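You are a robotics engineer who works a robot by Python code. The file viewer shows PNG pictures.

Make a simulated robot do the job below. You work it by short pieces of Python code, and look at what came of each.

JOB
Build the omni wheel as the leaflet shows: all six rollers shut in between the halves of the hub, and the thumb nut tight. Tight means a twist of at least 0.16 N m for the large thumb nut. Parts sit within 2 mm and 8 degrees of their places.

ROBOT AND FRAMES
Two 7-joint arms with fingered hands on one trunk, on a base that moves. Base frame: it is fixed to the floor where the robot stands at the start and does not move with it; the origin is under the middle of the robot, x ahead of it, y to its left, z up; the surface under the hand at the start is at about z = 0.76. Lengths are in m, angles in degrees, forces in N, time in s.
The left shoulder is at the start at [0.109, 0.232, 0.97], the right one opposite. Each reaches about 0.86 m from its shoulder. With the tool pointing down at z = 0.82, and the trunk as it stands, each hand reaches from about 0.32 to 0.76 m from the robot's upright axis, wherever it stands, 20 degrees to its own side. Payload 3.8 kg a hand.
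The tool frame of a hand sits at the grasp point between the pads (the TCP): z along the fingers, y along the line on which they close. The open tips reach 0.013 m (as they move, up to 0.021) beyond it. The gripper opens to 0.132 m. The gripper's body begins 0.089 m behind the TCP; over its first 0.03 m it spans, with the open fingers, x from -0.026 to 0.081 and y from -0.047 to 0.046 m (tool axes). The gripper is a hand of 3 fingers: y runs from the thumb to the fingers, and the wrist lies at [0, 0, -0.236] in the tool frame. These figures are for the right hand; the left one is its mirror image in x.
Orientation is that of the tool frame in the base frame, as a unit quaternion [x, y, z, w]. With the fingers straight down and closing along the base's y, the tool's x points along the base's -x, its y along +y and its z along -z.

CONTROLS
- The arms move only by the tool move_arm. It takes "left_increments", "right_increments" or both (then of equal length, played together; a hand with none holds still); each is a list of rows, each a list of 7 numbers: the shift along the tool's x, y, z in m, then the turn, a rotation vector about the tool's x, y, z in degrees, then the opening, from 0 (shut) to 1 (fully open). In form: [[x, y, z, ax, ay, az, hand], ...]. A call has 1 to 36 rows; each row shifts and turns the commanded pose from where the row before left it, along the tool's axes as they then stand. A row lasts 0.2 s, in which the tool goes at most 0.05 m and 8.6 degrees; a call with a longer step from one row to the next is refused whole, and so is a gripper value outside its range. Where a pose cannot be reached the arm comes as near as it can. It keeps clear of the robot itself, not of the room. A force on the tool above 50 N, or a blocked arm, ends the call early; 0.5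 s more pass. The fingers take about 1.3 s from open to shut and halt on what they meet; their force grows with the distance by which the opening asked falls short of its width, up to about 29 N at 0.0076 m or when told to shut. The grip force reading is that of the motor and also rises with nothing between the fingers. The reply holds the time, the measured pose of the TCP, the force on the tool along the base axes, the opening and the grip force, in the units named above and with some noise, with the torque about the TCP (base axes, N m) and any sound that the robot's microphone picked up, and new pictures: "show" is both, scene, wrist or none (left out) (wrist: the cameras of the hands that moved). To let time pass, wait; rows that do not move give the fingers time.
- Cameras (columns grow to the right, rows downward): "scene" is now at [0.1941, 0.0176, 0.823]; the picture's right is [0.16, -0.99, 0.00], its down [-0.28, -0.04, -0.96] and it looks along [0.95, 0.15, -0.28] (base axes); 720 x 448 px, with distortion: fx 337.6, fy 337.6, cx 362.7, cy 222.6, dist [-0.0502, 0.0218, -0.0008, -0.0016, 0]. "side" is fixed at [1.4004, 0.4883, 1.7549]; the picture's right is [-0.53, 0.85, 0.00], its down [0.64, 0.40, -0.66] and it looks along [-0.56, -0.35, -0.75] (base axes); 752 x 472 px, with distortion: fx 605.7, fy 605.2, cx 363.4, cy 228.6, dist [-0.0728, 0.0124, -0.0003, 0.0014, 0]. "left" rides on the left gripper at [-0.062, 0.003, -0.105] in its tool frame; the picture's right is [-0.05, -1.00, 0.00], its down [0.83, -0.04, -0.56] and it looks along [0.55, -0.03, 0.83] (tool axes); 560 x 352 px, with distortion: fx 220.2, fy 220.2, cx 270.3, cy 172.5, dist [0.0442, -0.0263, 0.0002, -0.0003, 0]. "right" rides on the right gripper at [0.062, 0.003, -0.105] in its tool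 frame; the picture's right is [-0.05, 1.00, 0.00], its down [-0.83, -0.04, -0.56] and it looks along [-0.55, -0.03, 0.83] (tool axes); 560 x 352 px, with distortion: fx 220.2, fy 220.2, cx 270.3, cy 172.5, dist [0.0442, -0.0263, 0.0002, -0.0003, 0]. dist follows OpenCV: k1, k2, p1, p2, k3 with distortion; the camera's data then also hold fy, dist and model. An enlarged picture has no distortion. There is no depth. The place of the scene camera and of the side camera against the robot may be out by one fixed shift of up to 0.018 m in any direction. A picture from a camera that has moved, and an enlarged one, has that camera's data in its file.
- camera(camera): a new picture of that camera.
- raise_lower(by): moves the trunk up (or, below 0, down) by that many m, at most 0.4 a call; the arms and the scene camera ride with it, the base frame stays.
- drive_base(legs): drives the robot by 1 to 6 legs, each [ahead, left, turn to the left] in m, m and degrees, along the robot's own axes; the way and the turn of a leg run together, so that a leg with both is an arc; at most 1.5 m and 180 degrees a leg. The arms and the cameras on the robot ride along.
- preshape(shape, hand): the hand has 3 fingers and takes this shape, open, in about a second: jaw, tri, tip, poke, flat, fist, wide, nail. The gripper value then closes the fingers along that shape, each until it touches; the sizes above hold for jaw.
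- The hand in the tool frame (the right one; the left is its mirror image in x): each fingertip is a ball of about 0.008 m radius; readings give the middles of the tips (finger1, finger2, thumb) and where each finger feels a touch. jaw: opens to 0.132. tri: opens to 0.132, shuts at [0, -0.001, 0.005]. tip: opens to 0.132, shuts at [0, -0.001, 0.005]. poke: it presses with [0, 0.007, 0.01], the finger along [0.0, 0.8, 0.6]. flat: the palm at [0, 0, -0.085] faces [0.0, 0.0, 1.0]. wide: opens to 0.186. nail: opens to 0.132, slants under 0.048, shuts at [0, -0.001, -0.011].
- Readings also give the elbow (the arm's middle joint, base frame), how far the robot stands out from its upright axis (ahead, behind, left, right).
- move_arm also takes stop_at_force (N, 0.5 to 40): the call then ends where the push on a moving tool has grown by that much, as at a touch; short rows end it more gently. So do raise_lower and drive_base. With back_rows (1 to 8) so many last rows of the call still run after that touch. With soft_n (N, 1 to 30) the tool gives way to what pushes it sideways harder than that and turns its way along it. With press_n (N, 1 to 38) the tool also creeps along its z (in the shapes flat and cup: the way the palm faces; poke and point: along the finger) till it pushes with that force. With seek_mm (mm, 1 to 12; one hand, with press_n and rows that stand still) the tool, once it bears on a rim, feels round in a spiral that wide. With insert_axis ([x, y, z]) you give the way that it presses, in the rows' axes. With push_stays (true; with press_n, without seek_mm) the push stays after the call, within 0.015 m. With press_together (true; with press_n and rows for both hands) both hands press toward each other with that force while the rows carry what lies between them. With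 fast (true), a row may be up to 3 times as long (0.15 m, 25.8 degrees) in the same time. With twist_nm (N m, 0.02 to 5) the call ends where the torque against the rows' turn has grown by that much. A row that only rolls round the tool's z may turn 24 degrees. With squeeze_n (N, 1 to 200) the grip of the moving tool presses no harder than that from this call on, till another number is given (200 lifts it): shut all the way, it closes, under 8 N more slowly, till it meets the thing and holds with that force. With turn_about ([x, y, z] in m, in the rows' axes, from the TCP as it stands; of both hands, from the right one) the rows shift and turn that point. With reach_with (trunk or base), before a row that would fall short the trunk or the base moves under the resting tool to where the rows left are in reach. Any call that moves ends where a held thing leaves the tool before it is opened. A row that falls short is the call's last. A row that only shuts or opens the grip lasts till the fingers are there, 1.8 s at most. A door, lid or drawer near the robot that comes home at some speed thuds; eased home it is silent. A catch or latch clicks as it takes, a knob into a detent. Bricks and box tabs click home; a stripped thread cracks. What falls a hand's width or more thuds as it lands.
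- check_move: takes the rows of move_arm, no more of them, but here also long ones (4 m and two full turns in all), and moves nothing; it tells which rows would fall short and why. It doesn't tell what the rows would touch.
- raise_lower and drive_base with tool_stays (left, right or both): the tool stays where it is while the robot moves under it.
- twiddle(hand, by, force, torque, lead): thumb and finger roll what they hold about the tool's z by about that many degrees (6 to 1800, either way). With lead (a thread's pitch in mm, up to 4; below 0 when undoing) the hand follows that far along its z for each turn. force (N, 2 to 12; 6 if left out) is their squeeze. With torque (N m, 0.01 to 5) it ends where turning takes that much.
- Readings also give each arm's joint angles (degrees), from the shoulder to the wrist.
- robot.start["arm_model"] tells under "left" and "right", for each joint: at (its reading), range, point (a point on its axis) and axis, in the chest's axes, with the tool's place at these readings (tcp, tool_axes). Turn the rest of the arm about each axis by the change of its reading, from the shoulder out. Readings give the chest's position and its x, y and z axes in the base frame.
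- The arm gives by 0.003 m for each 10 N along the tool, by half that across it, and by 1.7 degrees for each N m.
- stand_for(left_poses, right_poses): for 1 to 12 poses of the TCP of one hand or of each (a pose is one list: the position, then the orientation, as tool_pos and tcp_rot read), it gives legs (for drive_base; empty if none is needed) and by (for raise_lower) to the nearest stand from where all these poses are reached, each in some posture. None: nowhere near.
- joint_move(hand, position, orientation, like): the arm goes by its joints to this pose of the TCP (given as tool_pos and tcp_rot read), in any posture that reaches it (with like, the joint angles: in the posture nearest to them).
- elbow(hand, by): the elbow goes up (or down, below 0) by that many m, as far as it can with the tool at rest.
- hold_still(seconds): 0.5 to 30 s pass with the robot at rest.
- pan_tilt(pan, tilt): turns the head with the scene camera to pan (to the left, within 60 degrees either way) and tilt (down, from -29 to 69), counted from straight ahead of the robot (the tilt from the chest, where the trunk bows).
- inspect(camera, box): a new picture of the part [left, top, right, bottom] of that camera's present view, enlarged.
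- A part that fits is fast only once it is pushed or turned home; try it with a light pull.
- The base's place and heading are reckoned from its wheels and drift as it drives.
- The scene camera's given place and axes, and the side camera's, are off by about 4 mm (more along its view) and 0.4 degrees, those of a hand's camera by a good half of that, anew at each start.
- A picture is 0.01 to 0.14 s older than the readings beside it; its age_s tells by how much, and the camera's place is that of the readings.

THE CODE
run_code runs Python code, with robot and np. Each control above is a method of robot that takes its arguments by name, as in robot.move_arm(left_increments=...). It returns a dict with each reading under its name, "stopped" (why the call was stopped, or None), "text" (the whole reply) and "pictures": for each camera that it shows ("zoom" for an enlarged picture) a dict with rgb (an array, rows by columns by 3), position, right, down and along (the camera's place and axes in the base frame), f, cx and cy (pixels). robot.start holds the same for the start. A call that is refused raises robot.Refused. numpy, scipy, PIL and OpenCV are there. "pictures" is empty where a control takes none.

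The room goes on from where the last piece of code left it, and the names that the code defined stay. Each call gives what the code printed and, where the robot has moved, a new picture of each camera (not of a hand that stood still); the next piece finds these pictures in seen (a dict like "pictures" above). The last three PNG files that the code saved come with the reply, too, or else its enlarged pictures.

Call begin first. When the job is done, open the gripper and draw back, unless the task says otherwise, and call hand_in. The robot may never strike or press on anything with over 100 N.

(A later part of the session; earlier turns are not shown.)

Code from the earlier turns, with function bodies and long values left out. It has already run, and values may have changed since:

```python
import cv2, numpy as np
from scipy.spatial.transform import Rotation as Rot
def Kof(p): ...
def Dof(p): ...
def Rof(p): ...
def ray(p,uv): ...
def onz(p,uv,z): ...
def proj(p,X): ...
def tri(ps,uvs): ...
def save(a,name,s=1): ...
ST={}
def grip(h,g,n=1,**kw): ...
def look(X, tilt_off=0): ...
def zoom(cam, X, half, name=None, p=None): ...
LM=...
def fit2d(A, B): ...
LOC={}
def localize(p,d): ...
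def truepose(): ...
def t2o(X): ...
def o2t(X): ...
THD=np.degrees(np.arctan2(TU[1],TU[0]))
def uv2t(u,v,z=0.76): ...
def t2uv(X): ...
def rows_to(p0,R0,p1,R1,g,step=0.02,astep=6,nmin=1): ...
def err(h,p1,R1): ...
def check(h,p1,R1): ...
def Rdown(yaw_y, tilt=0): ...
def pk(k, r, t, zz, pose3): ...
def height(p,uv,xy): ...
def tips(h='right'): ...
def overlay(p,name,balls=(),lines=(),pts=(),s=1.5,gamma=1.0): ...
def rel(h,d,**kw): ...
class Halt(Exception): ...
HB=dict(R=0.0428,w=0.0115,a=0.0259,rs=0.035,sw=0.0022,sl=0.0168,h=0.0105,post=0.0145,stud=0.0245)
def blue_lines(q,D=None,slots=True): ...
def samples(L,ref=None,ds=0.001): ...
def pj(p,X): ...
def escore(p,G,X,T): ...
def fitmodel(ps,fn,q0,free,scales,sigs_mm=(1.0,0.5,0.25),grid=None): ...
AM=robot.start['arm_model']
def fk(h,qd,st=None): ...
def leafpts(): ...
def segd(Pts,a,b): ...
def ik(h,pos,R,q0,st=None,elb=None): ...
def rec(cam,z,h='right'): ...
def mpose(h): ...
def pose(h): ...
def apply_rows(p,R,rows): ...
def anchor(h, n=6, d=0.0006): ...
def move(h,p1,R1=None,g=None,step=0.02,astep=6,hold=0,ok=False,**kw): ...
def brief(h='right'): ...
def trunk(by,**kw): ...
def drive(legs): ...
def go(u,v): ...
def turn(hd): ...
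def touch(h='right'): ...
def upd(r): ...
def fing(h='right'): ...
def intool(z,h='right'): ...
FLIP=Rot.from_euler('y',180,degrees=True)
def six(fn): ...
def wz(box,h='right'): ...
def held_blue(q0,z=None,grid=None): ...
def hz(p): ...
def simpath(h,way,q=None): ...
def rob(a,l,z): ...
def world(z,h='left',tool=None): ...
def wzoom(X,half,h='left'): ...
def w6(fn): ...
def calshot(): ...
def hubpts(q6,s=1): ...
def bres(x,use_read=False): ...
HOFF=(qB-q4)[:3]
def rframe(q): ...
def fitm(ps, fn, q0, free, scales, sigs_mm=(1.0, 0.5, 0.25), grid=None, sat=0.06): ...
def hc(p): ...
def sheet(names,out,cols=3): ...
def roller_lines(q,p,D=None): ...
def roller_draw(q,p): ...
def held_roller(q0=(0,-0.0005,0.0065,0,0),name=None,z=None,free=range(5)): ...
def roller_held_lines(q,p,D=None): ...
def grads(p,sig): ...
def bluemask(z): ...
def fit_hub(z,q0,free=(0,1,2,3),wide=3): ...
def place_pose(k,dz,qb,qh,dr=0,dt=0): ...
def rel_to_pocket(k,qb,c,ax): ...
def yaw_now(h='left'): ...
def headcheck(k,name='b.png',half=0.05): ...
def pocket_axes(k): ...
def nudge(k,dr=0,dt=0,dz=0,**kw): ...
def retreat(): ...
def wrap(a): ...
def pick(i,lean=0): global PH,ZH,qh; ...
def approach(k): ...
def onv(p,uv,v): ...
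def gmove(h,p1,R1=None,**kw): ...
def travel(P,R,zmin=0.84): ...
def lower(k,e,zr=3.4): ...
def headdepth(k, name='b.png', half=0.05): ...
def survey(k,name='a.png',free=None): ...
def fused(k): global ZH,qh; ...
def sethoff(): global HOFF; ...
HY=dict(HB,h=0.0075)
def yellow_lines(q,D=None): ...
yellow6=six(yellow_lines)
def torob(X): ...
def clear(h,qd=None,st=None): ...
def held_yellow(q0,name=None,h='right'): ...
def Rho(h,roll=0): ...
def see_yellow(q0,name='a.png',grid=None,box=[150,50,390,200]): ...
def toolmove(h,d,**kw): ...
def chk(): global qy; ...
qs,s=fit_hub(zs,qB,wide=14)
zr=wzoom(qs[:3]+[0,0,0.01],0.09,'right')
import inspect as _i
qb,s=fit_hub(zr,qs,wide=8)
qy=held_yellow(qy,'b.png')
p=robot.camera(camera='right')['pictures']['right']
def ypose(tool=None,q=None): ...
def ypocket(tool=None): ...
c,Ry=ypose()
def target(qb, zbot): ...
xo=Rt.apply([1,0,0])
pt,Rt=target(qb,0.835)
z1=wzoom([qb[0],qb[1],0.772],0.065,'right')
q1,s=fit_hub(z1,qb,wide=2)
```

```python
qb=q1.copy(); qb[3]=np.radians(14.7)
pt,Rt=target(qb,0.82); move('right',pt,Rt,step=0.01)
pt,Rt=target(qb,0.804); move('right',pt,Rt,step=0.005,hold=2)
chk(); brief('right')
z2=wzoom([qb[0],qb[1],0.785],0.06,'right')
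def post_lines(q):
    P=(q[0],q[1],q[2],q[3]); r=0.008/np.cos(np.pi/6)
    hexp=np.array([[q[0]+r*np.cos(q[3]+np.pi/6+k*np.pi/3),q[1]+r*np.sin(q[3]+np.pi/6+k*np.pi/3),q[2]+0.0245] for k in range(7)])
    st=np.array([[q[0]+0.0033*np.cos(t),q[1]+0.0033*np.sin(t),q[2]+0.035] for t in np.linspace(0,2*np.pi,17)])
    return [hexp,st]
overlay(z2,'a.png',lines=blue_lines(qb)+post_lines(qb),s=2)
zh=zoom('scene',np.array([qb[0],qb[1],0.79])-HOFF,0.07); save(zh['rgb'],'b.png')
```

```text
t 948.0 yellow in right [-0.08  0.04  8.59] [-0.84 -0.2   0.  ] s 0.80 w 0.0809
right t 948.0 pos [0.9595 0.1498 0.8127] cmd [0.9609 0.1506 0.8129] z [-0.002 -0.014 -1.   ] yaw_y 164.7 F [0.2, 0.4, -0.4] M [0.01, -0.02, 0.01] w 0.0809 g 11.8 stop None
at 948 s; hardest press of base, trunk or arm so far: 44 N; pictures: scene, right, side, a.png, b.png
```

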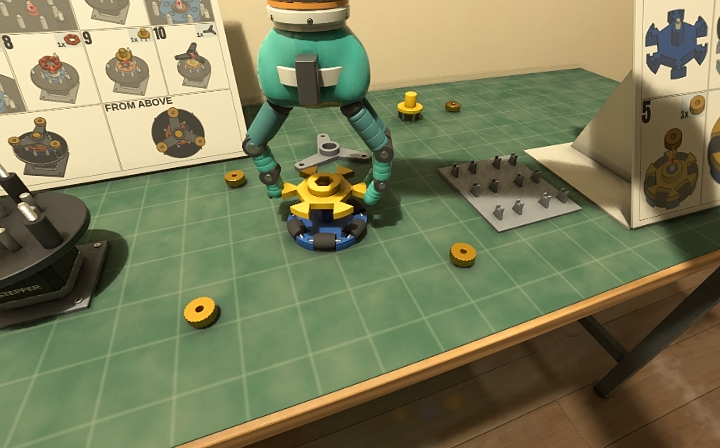

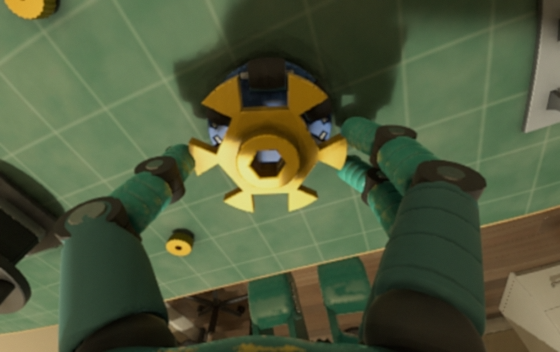

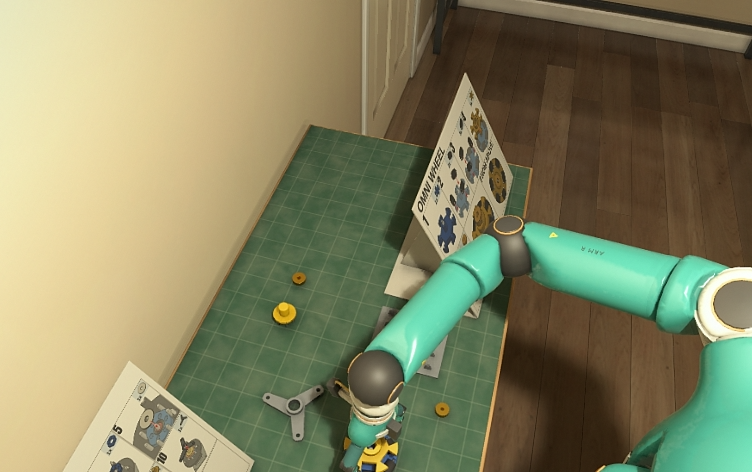

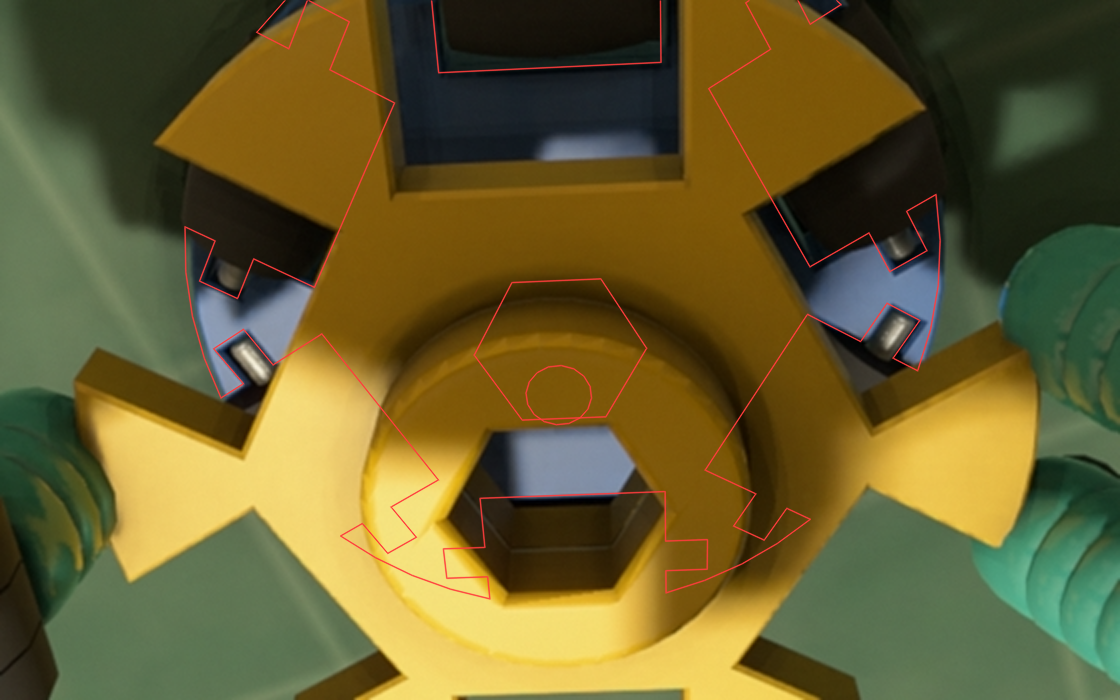

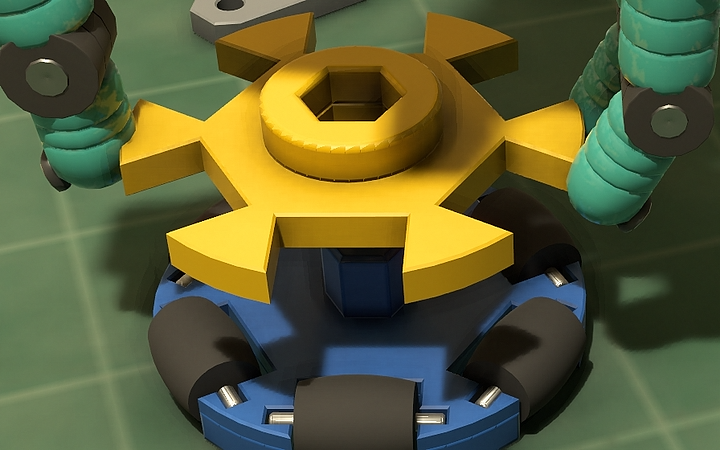

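```python
def relfit(name=None):
    out=[]
    c,Ry=ypose()
    for cam in ('right','scene'):
        if cam=='right': z=wzoom([qb[0],qb[1],0.783],0.062,'right')
        else: z=hc(zoom('scene',np.array([qb[0],qb[1],0.78])-HOFF,0.075))
        g=np.arange(-2,2.1,1) if cam=='right' else np.arange(-5,5.1,1)
        b,sb=fitmodel([bluemask(z)],blue_lines,qb,[0,1,3],[1e-3,1e-3,np.radians(1.5)],sigs_mm=(0.6,0.3,0.2),grid=[g,g,[0]])
        y0=np.array([c[0],c[1],c[2],qb[3]])
        y,sy=fitmodel([z],yellow_lines,y0,[0,1,3],[1e-3,1e-3,np.radians(1.5)],sigs_mm=(0.6,0.3,0.2),grid=[g,g,[0]])
        d=b-y; R=pose('right')[1]
        print(cam,'blue',b[:2],round(np.degrees(b[3]),2),'%.2f'%sb,'yellow',y[:3],round(np.degrees(y[3]),2),'%.2f'%sy,'blue-yellow tool xy',(R.inv().apply([d[0],d[1],0])[:2]*1e3).round(2),'yaw',np.degrees(d[3]).round(2))
        if name: overlay(z,name+cam+'.png',lines=blue_lines(b)+yellow_lines(y),s=1.6)
        out.append(d)
    return out
dd=relfit('f')
```

```text
right blue [0.9603 0.1516] 14.84 0.19 yellow [0.9608 0.1507 0.8043] 14.75 0.64 blue-yellow tool xy [-0.73  0.7 ] yaw 0.09
scene blue [0.9603 0.1503] 14.02 0.35 yellow [0.9607 0.1503 0.8043] 14.38 0.71 blue-yellow tool xy [0.09 0.47] yaw -0.36
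at 948 s; hardest press of base, trunk or arm so far: 44 N; pictures: fright.png, fscene.png
```

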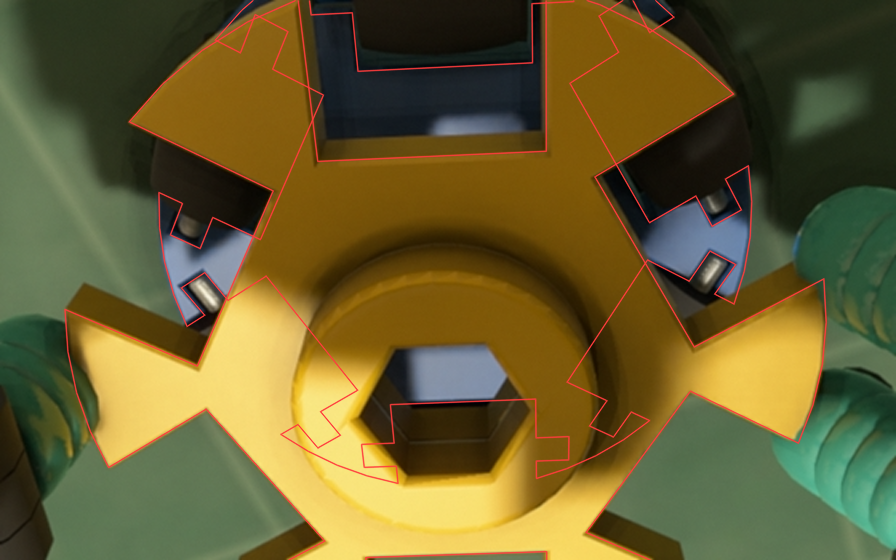

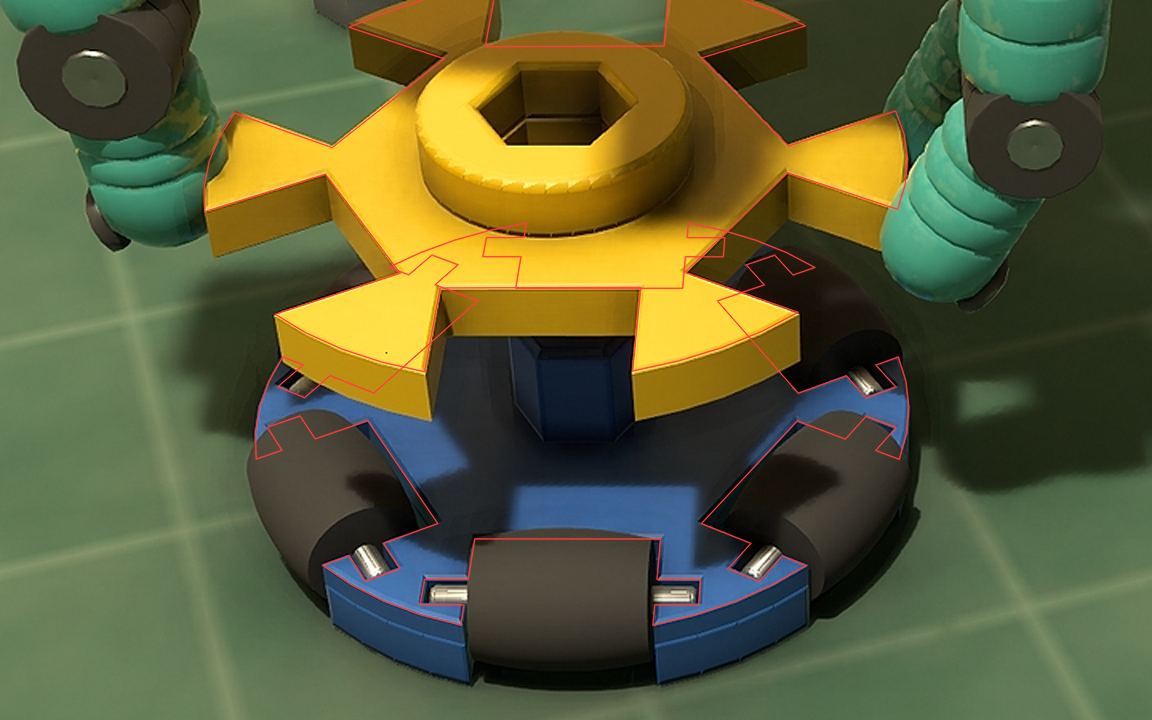

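```python
p,R=pose('right'); d=R.apply([-0.0003,0.0006,0]); d[2]=0
move('right',p+d+[0,0,-0.015],R,step=0.003,hold=2,stop_at_force=4)
chk(); brief('right'); dd=relfit('f')
```

```text
t 949.8 yellow in right [-0.01  0.05  8.57] [-0.8  -0.04 -0.  ] s 0.81 w 0.0809
right t 949.8 pos [0.9589 0.1505 0.7982] cmd [0.9604 0.1511 0.7979] z [-0.002 -0.014 -1.   ] yaw_y 164.7 F [0.1, 0.7, -0.7] M [-0.01, -0.01, 0.02] w 0.0809 g 12.6 stop None
right blue [0.9605 0.1517] 14.64 0.06 yellow [0.9603 0.1511 0.7893] 14.71 0.77 blue-yellow tool xy [-0.57  0.02] yaw -0.07
scene blue [0.9603 0.1504] 14.07 0.22 yellow [0.96   0.1495 0.7893] 14.5 0.69 blue-yellow tool xy [-0.92 -0.05] yaw -0.43
at 950 s; hardest press of base, trunk or arm so far: 44 N; pictures: scene, right, side, fright.png, fscene.png
```

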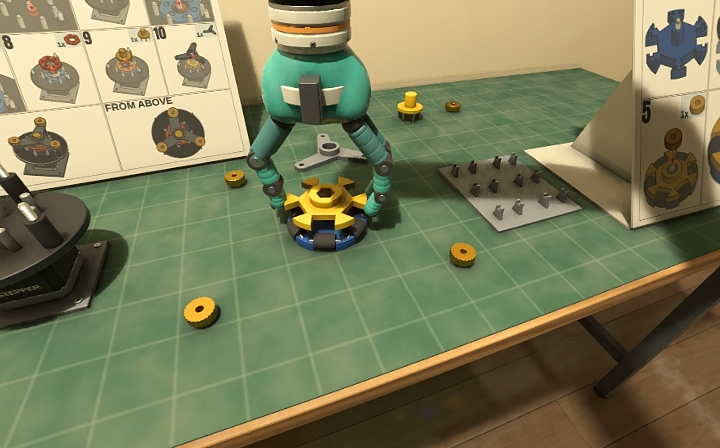

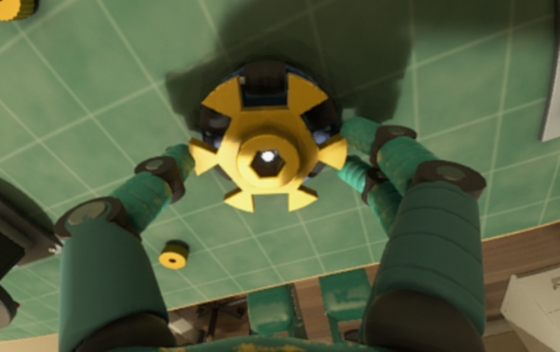

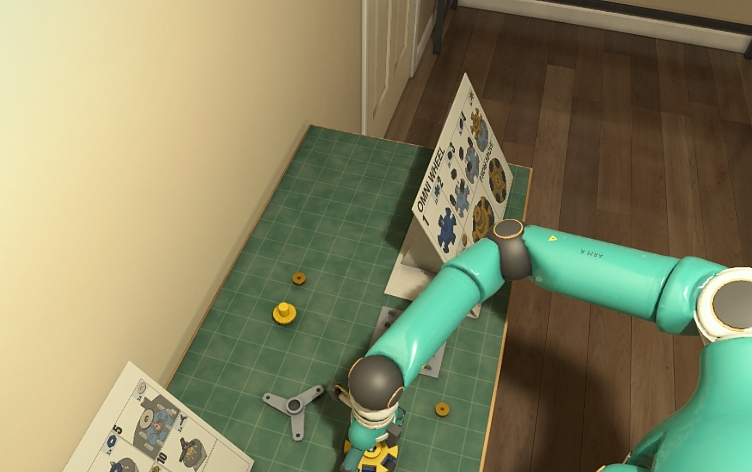

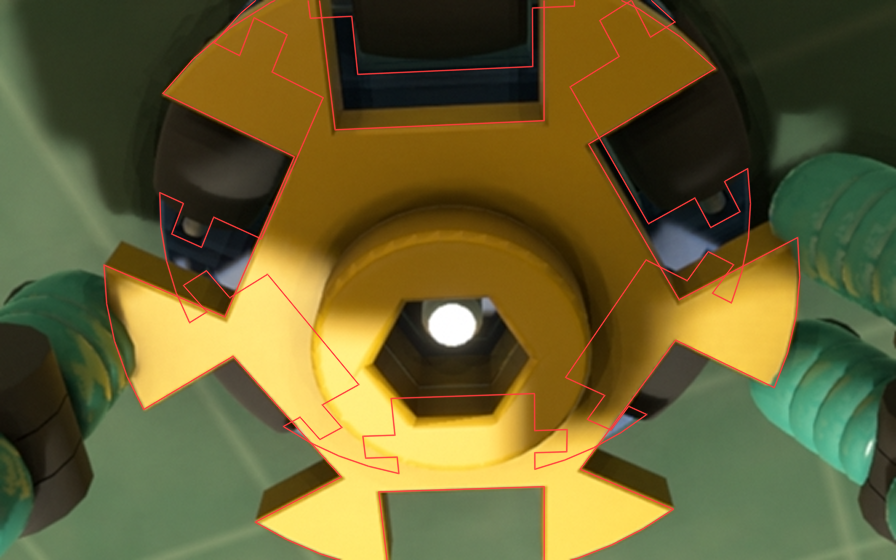

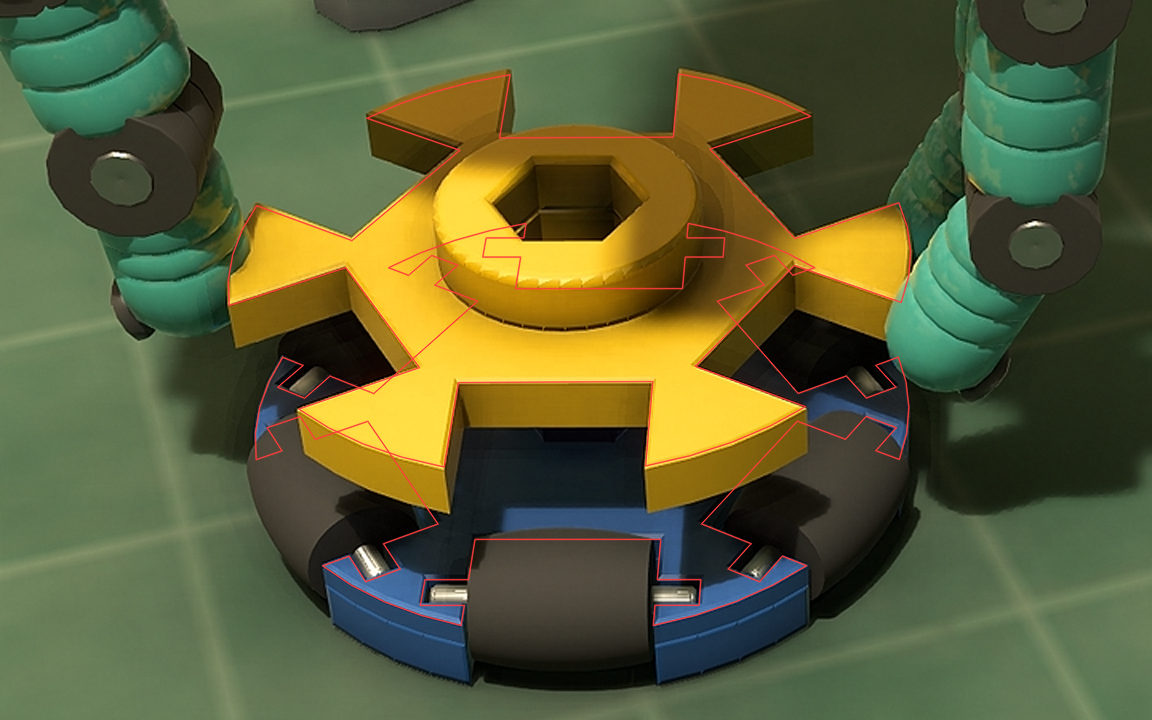

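```python
p,R=pose('right'); d=R.apply([-0.0006,0.0,0]); d[2]=0
move('right',p+d+[0,0,-0.001],R,step=0.002,hold=1)
for i in range(3):
    r=rel('right',[0,0,-0.002],step=0.001,hold=2,stop_at_force=3,ok=True); brief('right')
    if r['stopped']: break
chk(); dd=relfit('f')
```

```text
right t 951.5 pos [0.9594 0.151  0.796 ] cmd [0.9606 0.1516 0.7949] z [-0.002 -0.014 -1.   ] yaw_y 164.7 F [-0.4, -0.3, -0.8] M [0.0, 0.0, -0.01] w 0.0809 g 12.4 stop None
right t 952.7 pos [0.9589 0.1512 0.7926] cmd [0.9606 0.1516 0.7929] z [-0.002 -0.014 -1.   ] yaw_y 164.7 F [1.0, -0.1, 0.7] M [-0.03, 0.02, 0.0] w 0.0809 g 12.0 stop None
right t 953.9 pos [0.9586 0.1511 0.792 ] cmd [0.9606 0.1516 0.7909] z [-0.002 -0.014 -1.   ] yaw_y 164.7 F [-0.4, -0.2, -1.2] M [-0.04, 0.0, 0.01] w 0.0809 g 11.6 stop None
t 953.9 yellow in right [-0.04  0.09  8.65] [-0.42 -0.21 -0.21] s 0.83 w 0.0809
right blue [0.9638 0.1521] 15.6 0.02 yellow [0.9605 0.1517 0.7822] 14.7 0.83 blue-yellow tool xy [-1.24 -3.04] yaw 0.9
scene blue [0.9598 0.1509] 13.78 0.15 yellow [0.9597 0.1516 0.7822] 14.5 0.75 blue-yellow tool xy [ 0.72 -0.31] yaw -0.72
at 954 s; hardest press of base, trunk or arm so far: 44 N; pictures: scene, right, side, fright.png, fscene.png
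```

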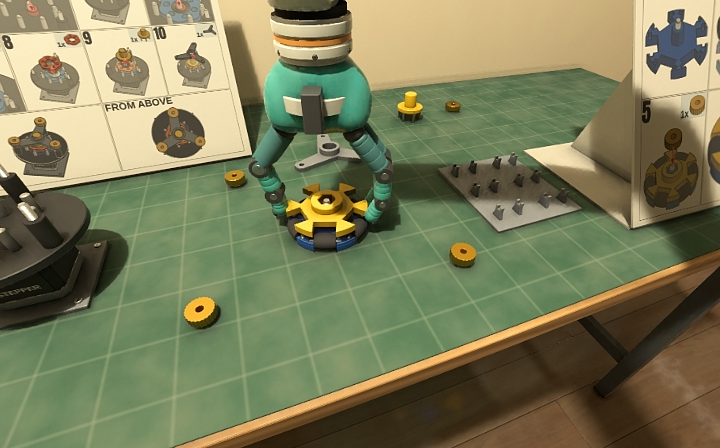

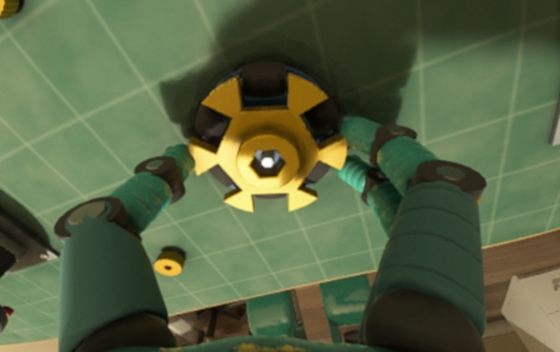

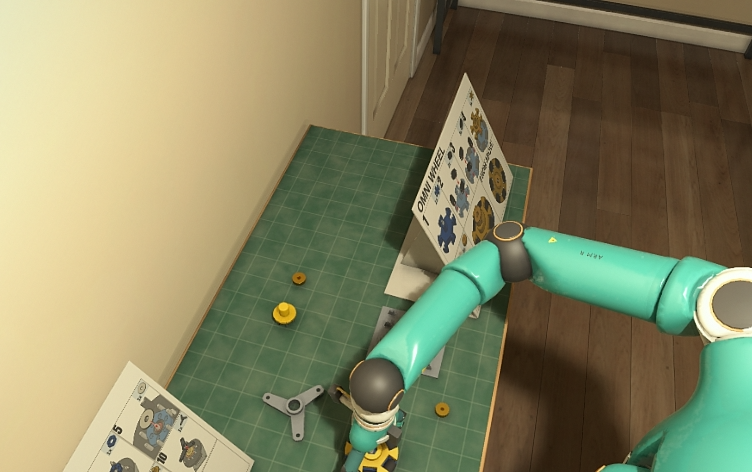

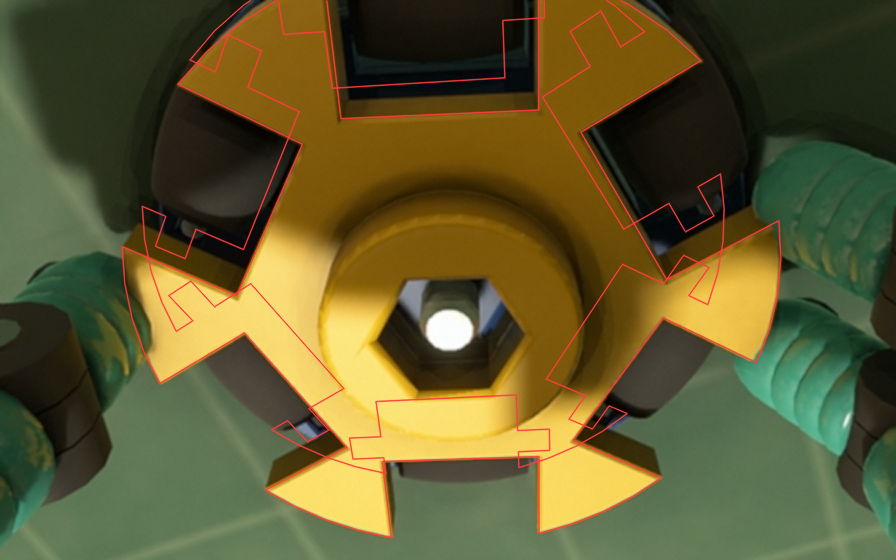

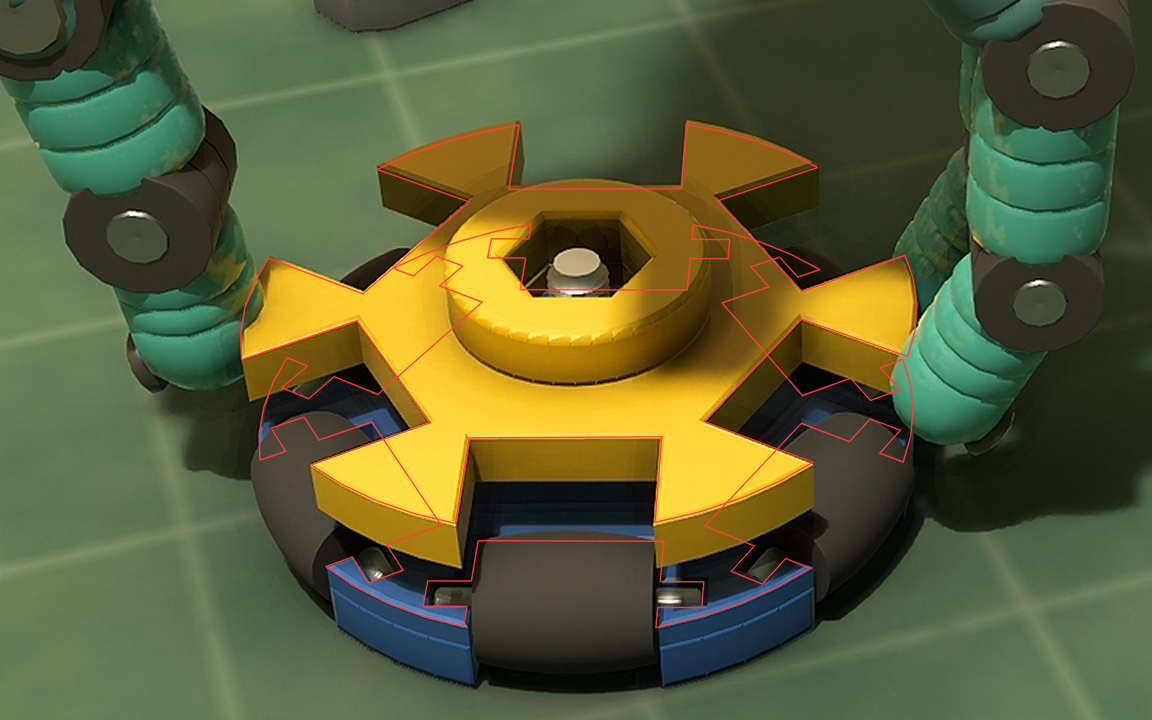

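```python
for i in range(3):
    r=rel('right',[0,0,-0.0022],step=0.001,hold=2,stop_at_force=3,ok=True); brief('right')
    if r['stopped']: break
chk(); print(ypose()[0])
zh=zoom('scene',np.array([qb[0],qb[1],0.78])-HOFF,0.07); save(zh['rgb'],'a.png',)
z2=wzoom([qb[0],qb[1],0.78],0.062,'right'); overlay(z2,'b.png',s=1.6,gamma=0.7)
```

```text
right t 955.1 pos [0.9591 0.1508 0.7892] cmd [0.9606 0.1516 0.7887] z [-0.002 -0.014 -1.   ] yaw_y 164.7 F [1.0, -0.5, -0.1] M [-0.01, 0.0, 0.02] w 0.0809 g 12.1 stop None
right t 956.3 pos [0.9582 0.1519 0.787 ] cmd [0.9606 0.1516 0.7865] z [-0.002 -0.014 -1.   ] yaw_y 164.7 F [0.5, -0.4, -0.1] M [0.04, 0.02, 0.02] w 0.0809 g 12.1 stop None
right t 957.5 pos [0.9596 0.1514 0.7845] cmd [0.9606 0.1516 0.7843] z [-0.002 -0.014 -1.   ] yaw_y 164.7 F [0.3, 0.2, 0.4] M [0.01, 0.0, 0.01] w 0.0809 g 12.4 stop None
t 957.5 yellow in right [-0.03  0.12  8.64] [-0.33 -0.22 -0.22] s 0.85 w 0.0809
[0.9605 0.1516 0.7757]
at 958 s; hardest press of base, trunk or arm so far: 44 N; pictures: scene, right, side, a.png, b.png
```

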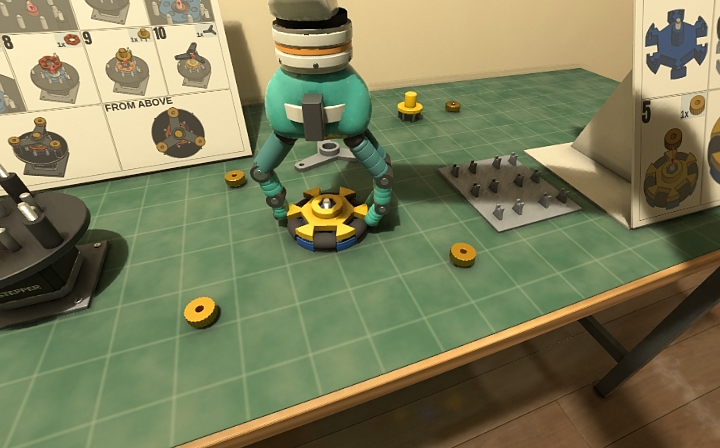

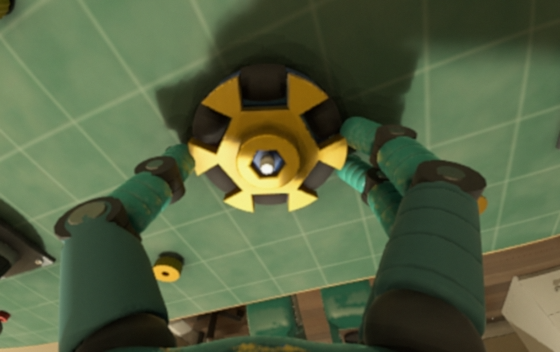

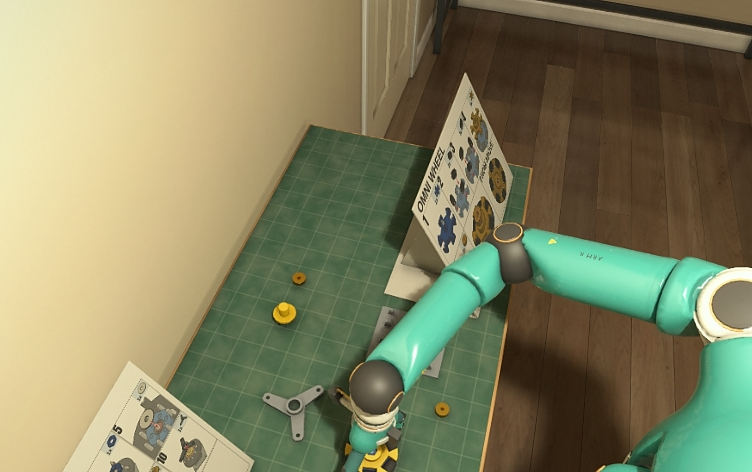

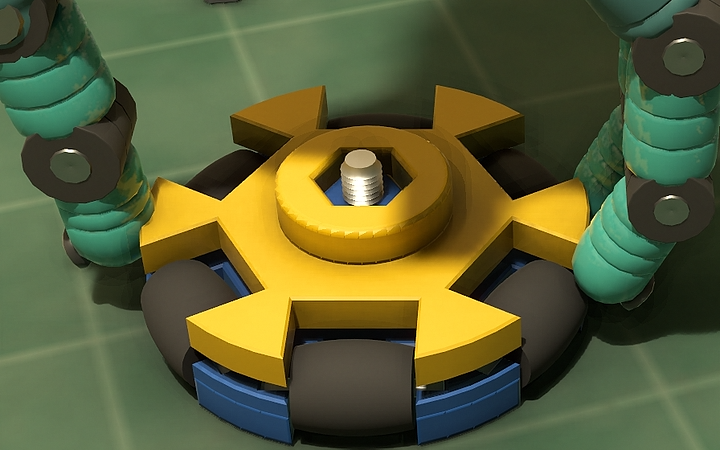

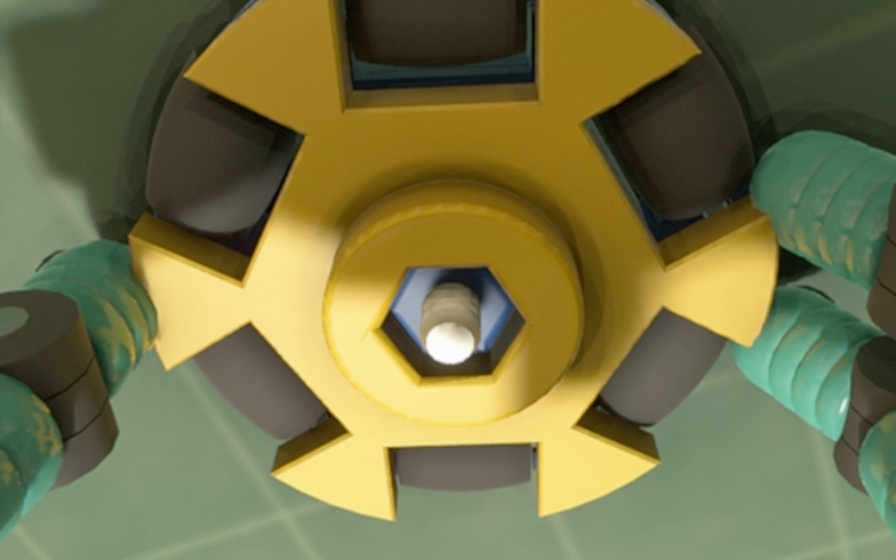

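```python
r=rel('right',[0,0,-0.0015],step=0.0008,hold=2,stop_at_force=2.5,ok=True); brief('right')
for g in (0.60,0.63,0.66,0.70,0.76):
    grip('right',g,1)
grip('right',0.76,2); brief('right'); print(ST.get('sound'))
zh=zoom('scene',np.array([qb[0],qb[1],0.78])-HOFF,0.07); save(zh['rgb'],'a.png',)
z2=wzoom([qb[0],qb[1],0.78],0.062,'right'); overlay(z2,'b.png',s=1.6,gamma=0.7)
```

```text
right t 958.5 pos [0.9588 0.1508 0.7837] cmd [0.9606 0.1516 0.7828] z [-0.002 -0.014 -1.   ] yaw_y 164.7 F [0.3, -0.2, -0.6] M [0.03, -0.02, -0.02] w 0.0809 g 12.4 stop None
right t 962.7 pos [0.9588 0.1508 0.7838] cmd [0.9606 0.1516 0.7828] z [-0.002 -0.014 -1.   ] yaw_y 164.7 F [-0.4, -0.6, -0.2] M [0.05, -0.02, 0.04] w 0.0964 g 0.0 stop None
None
at 963 s; hardest press of base, trunk or arm so far: 44 N; pictures: scene, right, side, a.png, b.png
```

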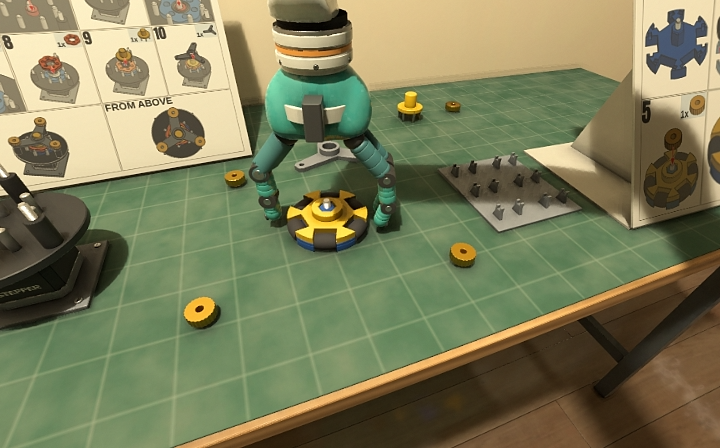

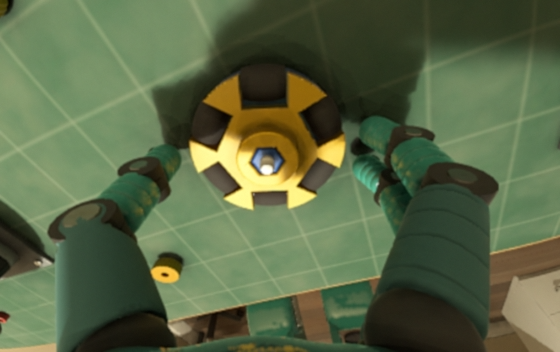

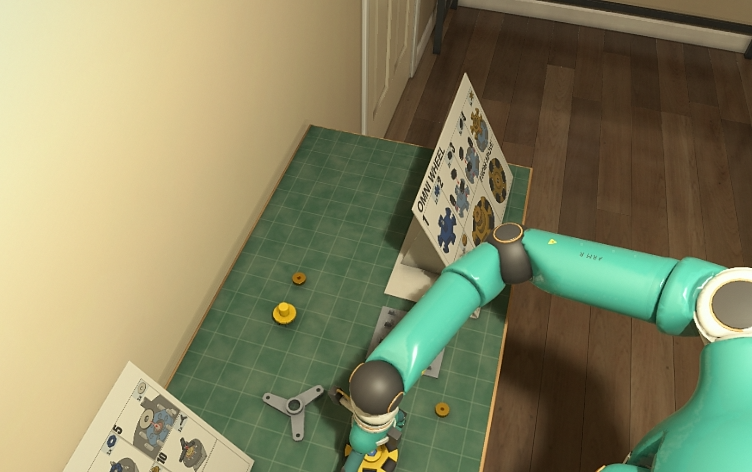

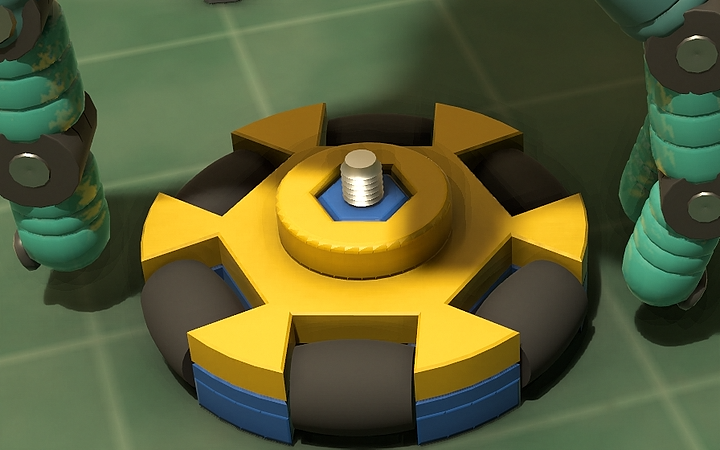

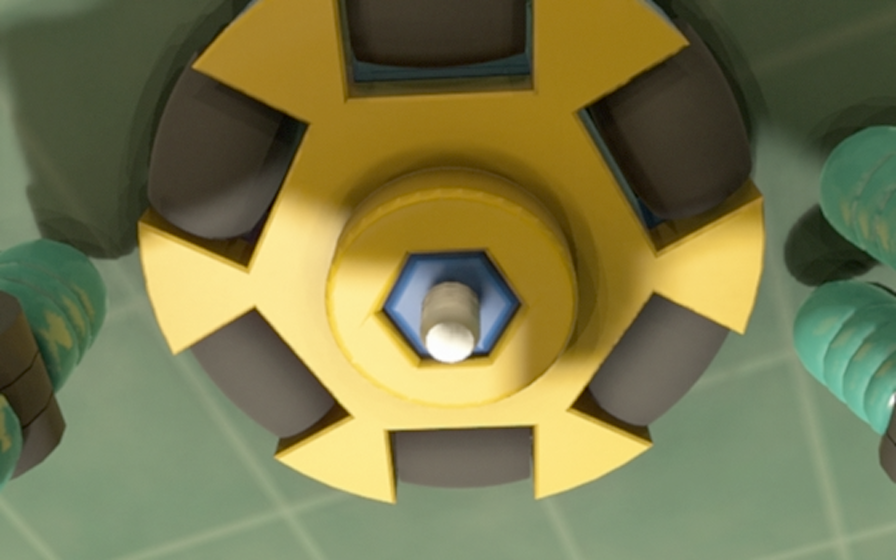

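```python
rel('right',[0,0,0.03],step=0.006); rel('right',[0,0,0.07],step=0.02,hold=1)
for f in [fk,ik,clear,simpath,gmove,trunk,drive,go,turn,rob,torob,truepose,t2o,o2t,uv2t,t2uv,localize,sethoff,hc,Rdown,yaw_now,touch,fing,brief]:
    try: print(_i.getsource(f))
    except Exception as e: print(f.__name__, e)
print({k:v for k,v in ST.items() if k not in('pictures','text')})
print(LM)
```

```text
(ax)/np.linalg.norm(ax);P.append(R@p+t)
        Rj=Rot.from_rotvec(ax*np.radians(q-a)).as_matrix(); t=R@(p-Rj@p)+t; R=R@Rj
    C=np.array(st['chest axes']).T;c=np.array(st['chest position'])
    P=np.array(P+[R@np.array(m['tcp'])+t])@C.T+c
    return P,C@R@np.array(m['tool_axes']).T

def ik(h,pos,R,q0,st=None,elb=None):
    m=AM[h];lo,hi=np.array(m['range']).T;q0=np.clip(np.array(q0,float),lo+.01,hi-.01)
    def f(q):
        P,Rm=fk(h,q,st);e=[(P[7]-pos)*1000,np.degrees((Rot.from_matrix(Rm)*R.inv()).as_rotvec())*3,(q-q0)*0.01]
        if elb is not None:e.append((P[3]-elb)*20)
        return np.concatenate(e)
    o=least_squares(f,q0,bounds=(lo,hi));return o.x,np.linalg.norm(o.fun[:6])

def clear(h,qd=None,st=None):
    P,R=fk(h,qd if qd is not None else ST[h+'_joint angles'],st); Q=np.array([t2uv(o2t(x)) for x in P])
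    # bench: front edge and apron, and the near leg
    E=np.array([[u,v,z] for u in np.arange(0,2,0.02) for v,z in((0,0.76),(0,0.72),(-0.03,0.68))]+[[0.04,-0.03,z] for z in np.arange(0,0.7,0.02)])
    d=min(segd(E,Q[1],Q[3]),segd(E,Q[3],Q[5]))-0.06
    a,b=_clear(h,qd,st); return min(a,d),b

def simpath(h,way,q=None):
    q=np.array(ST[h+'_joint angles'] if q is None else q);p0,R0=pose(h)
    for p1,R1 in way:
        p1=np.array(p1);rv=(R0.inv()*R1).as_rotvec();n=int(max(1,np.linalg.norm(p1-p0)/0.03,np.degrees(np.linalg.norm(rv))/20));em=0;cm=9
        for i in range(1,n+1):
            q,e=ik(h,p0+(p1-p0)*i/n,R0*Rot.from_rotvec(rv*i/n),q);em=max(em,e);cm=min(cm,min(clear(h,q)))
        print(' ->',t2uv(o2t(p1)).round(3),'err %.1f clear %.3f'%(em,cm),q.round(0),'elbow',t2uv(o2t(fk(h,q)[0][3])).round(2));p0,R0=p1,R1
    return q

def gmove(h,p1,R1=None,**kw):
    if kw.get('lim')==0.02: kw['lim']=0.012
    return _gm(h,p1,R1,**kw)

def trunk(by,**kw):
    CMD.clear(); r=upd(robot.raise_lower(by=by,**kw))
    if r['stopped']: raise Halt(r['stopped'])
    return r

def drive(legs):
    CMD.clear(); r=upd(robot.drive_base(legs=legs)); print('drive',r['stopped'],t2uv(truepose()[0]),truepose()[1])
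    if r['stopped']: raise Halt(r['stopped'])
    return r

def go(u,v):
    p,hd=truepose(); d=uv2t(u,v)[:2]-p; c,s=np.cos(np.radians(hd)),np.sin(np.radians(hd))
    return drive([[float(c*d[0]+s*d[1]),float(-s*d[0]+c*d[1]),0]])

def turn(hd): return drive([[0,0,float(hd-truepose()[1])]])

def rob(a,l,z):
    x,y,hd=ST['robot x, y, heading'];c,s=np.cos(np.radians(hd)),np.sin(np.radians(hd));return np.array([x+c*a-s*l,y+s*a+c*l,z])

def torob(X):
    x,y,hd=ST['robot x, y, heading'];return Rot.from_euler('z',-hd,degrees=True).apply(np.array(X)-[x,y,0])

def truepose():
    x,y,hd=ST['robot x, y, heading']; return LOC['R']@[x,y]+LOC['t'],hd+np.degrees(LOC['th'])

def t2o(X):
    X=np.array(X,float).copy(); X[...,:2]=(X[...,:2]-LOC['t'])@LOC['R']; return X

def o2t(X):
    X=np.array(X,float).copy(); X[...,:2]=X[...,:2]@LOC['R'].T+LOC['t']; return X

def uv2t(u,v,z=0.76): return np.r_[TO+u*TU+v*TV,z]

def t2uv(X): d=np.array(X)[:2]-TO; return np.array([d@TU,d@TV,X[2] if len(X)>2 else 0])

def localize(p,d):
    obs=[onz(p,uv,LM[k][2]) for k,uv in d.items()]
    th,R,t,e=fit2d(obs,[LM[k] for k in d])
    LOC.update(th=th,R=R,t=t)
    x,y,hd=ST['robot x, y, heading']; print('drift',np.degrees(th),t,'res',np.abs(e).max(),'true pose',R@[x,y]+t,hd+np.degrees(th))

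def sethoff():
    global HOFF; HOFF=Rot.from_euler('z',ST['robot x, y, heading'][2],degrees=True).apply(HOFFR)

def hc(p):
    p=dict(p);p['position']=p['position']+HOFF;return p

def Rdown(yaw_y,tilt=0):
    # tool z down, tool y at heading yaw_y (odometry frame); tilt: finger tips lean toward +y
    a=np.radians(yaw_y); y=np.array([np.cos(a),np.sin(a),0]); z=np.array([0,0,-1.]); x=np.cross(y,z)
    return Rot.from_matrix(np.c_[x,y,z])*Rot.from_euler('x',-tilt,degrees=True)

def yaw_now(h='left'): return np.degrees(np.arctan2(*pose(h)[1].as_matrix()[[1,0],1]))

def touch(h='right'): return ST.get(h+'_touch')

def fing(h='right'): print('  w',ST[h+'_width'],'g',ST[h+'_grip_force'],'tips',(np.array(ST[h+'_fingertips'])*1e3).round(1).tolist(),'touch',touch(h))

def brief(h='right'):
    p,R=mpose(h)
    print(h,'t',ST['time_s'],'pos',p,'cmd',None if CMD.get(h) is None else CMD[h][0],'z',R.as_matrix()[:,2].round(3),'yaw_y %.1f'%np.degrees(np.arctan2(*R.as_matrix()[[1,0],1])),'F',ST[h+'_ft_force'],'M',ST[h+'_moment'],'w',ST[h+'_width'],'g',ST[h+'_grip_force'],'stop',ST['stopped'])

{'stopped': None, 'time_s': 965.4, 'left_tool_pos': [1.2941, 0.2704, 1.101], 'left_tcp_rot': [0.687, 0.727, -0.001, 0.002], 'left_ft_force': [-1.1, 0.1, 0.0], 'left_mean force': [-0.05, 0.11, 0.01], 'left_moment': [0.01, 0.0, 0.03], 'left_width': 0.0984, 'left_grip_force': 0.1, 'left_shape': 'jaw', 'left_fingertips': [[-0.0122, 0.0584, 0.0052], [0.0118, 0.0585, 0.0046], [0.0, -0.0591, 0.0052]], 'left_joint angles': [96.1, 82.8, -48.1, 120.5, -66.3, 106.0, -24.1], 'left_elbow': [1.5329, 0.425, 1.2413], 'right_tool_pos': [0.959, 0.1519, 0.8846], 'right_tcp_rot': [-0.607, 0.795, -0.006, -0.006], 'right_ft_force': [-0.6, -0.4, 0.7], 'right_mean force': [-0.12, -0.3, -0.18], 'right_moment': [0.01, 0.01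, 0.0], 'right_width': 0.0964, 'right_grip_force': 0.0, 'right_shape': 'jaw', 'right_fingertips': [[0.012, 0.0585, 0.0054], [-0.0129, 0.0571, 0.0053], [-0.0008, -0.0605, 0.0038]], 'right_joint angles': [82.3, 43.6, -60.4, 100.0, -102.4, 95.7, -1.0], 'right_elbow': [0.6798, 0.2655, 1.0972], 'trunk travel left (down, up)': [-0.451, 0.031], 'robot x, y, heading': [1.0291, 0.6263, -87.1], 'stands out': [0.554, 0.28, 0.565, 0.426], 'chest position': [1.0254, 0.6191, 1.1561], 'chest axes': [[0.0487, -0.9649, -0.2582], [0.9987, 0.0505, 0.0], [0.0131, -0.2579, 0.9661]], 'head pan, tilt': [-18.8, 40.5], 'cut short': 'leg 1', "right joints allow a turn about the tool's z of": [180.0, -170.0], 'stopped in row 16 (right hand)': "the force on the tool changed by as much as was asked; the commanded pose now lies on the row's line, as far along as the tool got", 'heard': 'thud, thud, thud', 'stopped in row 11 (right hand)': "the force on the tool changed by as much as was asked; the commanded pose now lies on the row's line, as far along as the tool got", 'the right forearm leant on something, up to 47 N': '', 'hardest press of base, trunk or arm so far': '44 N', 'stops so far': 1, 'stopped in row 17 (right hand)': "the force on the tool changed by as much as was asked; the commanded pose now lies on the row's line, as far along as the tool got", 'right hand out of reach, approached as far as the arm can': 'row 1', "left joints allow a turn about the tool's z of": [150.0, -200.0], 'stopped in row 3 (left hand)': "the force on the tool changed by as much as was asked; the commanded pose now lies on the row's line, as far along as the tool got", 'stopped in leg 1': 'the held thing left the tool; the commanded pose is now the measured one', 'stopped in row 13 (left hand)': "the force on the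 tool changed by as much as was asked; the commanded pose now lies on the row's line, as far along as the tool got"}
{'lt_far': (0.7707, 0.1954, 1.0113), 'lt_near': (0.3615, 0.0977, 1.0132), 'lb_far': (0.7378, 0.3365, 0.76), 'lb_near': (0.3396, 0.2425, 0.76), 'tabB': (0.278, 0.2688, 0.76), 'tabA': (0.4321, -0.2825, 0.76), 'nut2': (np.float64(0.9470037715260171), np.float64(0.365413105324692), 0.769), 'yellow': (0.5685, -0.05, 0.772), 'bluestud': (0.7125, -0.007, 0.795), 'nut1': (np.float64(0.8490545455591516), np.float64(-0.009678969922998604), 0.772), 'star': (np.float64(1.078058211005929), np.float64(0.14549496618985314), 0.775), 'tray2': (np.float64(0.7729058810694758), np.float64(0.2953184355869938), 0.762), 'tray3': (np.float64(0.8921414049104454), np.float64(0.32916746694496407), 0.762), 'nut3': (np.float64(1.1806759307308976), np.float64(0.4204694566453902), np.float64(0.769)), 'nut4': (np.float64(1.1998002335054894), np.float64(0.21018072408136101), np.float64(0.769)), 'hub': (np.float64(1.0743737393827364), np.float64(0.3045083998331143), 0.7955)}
at 965 s; hardest press of base, trunk or arm so far: 44 N; pictures: scene, right, side
```

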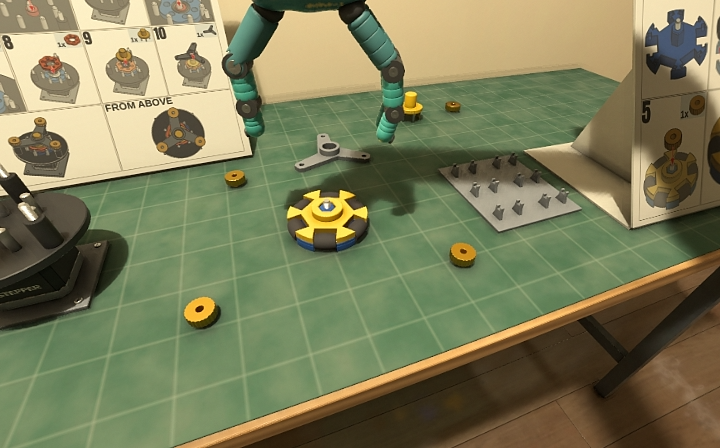

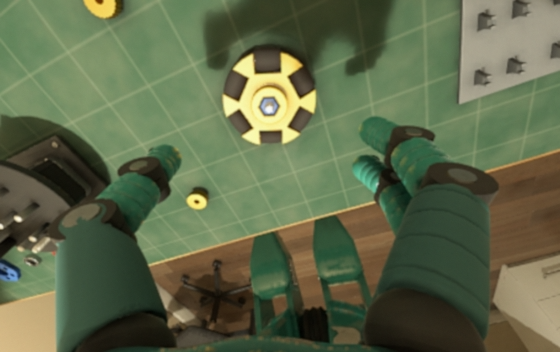

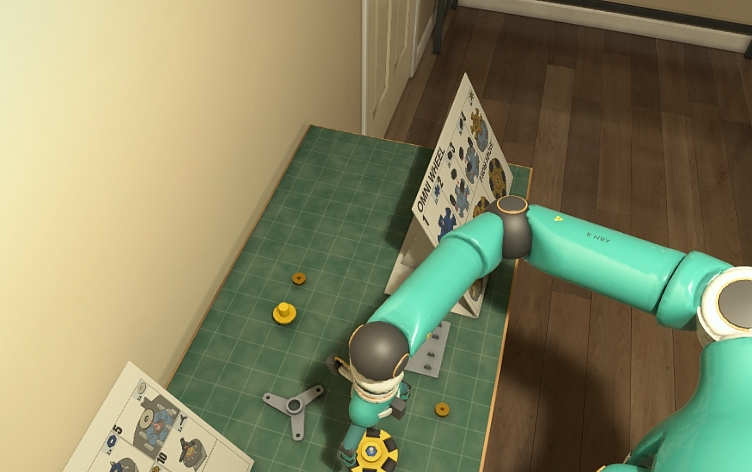

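```python
N=t2o(np.array(LM['nut1'])); print(N)
zh=zoom('scene',N-HOFF,0.07); save(zh['rgb'],'a.png')
z=robot.inspect(camera='scene',box=[590,85,720,235])['pictures']['zoom']; save(z['rgb'],'b.png')
def hyp(u,v,dturn=0,dz=0,chest=None):
    # state of the robot if it stood at table (u,v), turned dturn from facing the bench
    x,y,hd=ST['robot x, y, heading']; h2=THD-90+dturn-np.degrees(LOC['th'])
    Rz=Rot.from_euler('z',h2-hd,degrees=True); o=t2o(uv2t(u,v,0))
    c=Rz.apply(np.array(ST['chest position'])-[x,y,0])+o+[0,0,dz]
    return {'chest position':c,'chest axes':Rz.apply(np.array(ST['chest axes']))},h2
print(t2uv(truepose()[0]),truepose()[1]-(THD-90), torob(ST['chest position']), torob(fk('right',ST['right_joint angles'])[0][1]))
print(AM['right']['range'],AM['left']['range'])
```

```text
[ 0.6706 -0.1119  0.772 ]
[0.8697 0.2999 0.    ] 0.16893368636914374 [ 0.007  -0.0041  1.1561] [ 0.0502 -0.2418  1.162 ]
[[-66.0, 170.0], [-23.0, 147.0], [-147.0, 147.0], [2.0, 144.0], [-164.0, 164.0], [-115.0, 115.0], [-172.0, 172.0]] [[-66.0, 170.0], [-23.0, 147.0], [-147.0, 147.0], [2.0, 144.0], [-164.0, 164.0], [-115.0, 115.0], [-172.0, 172.0]]
at 965 s; hardest press of base, trunk or arm so far: 44 N; pictures: a.png, b.png
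```

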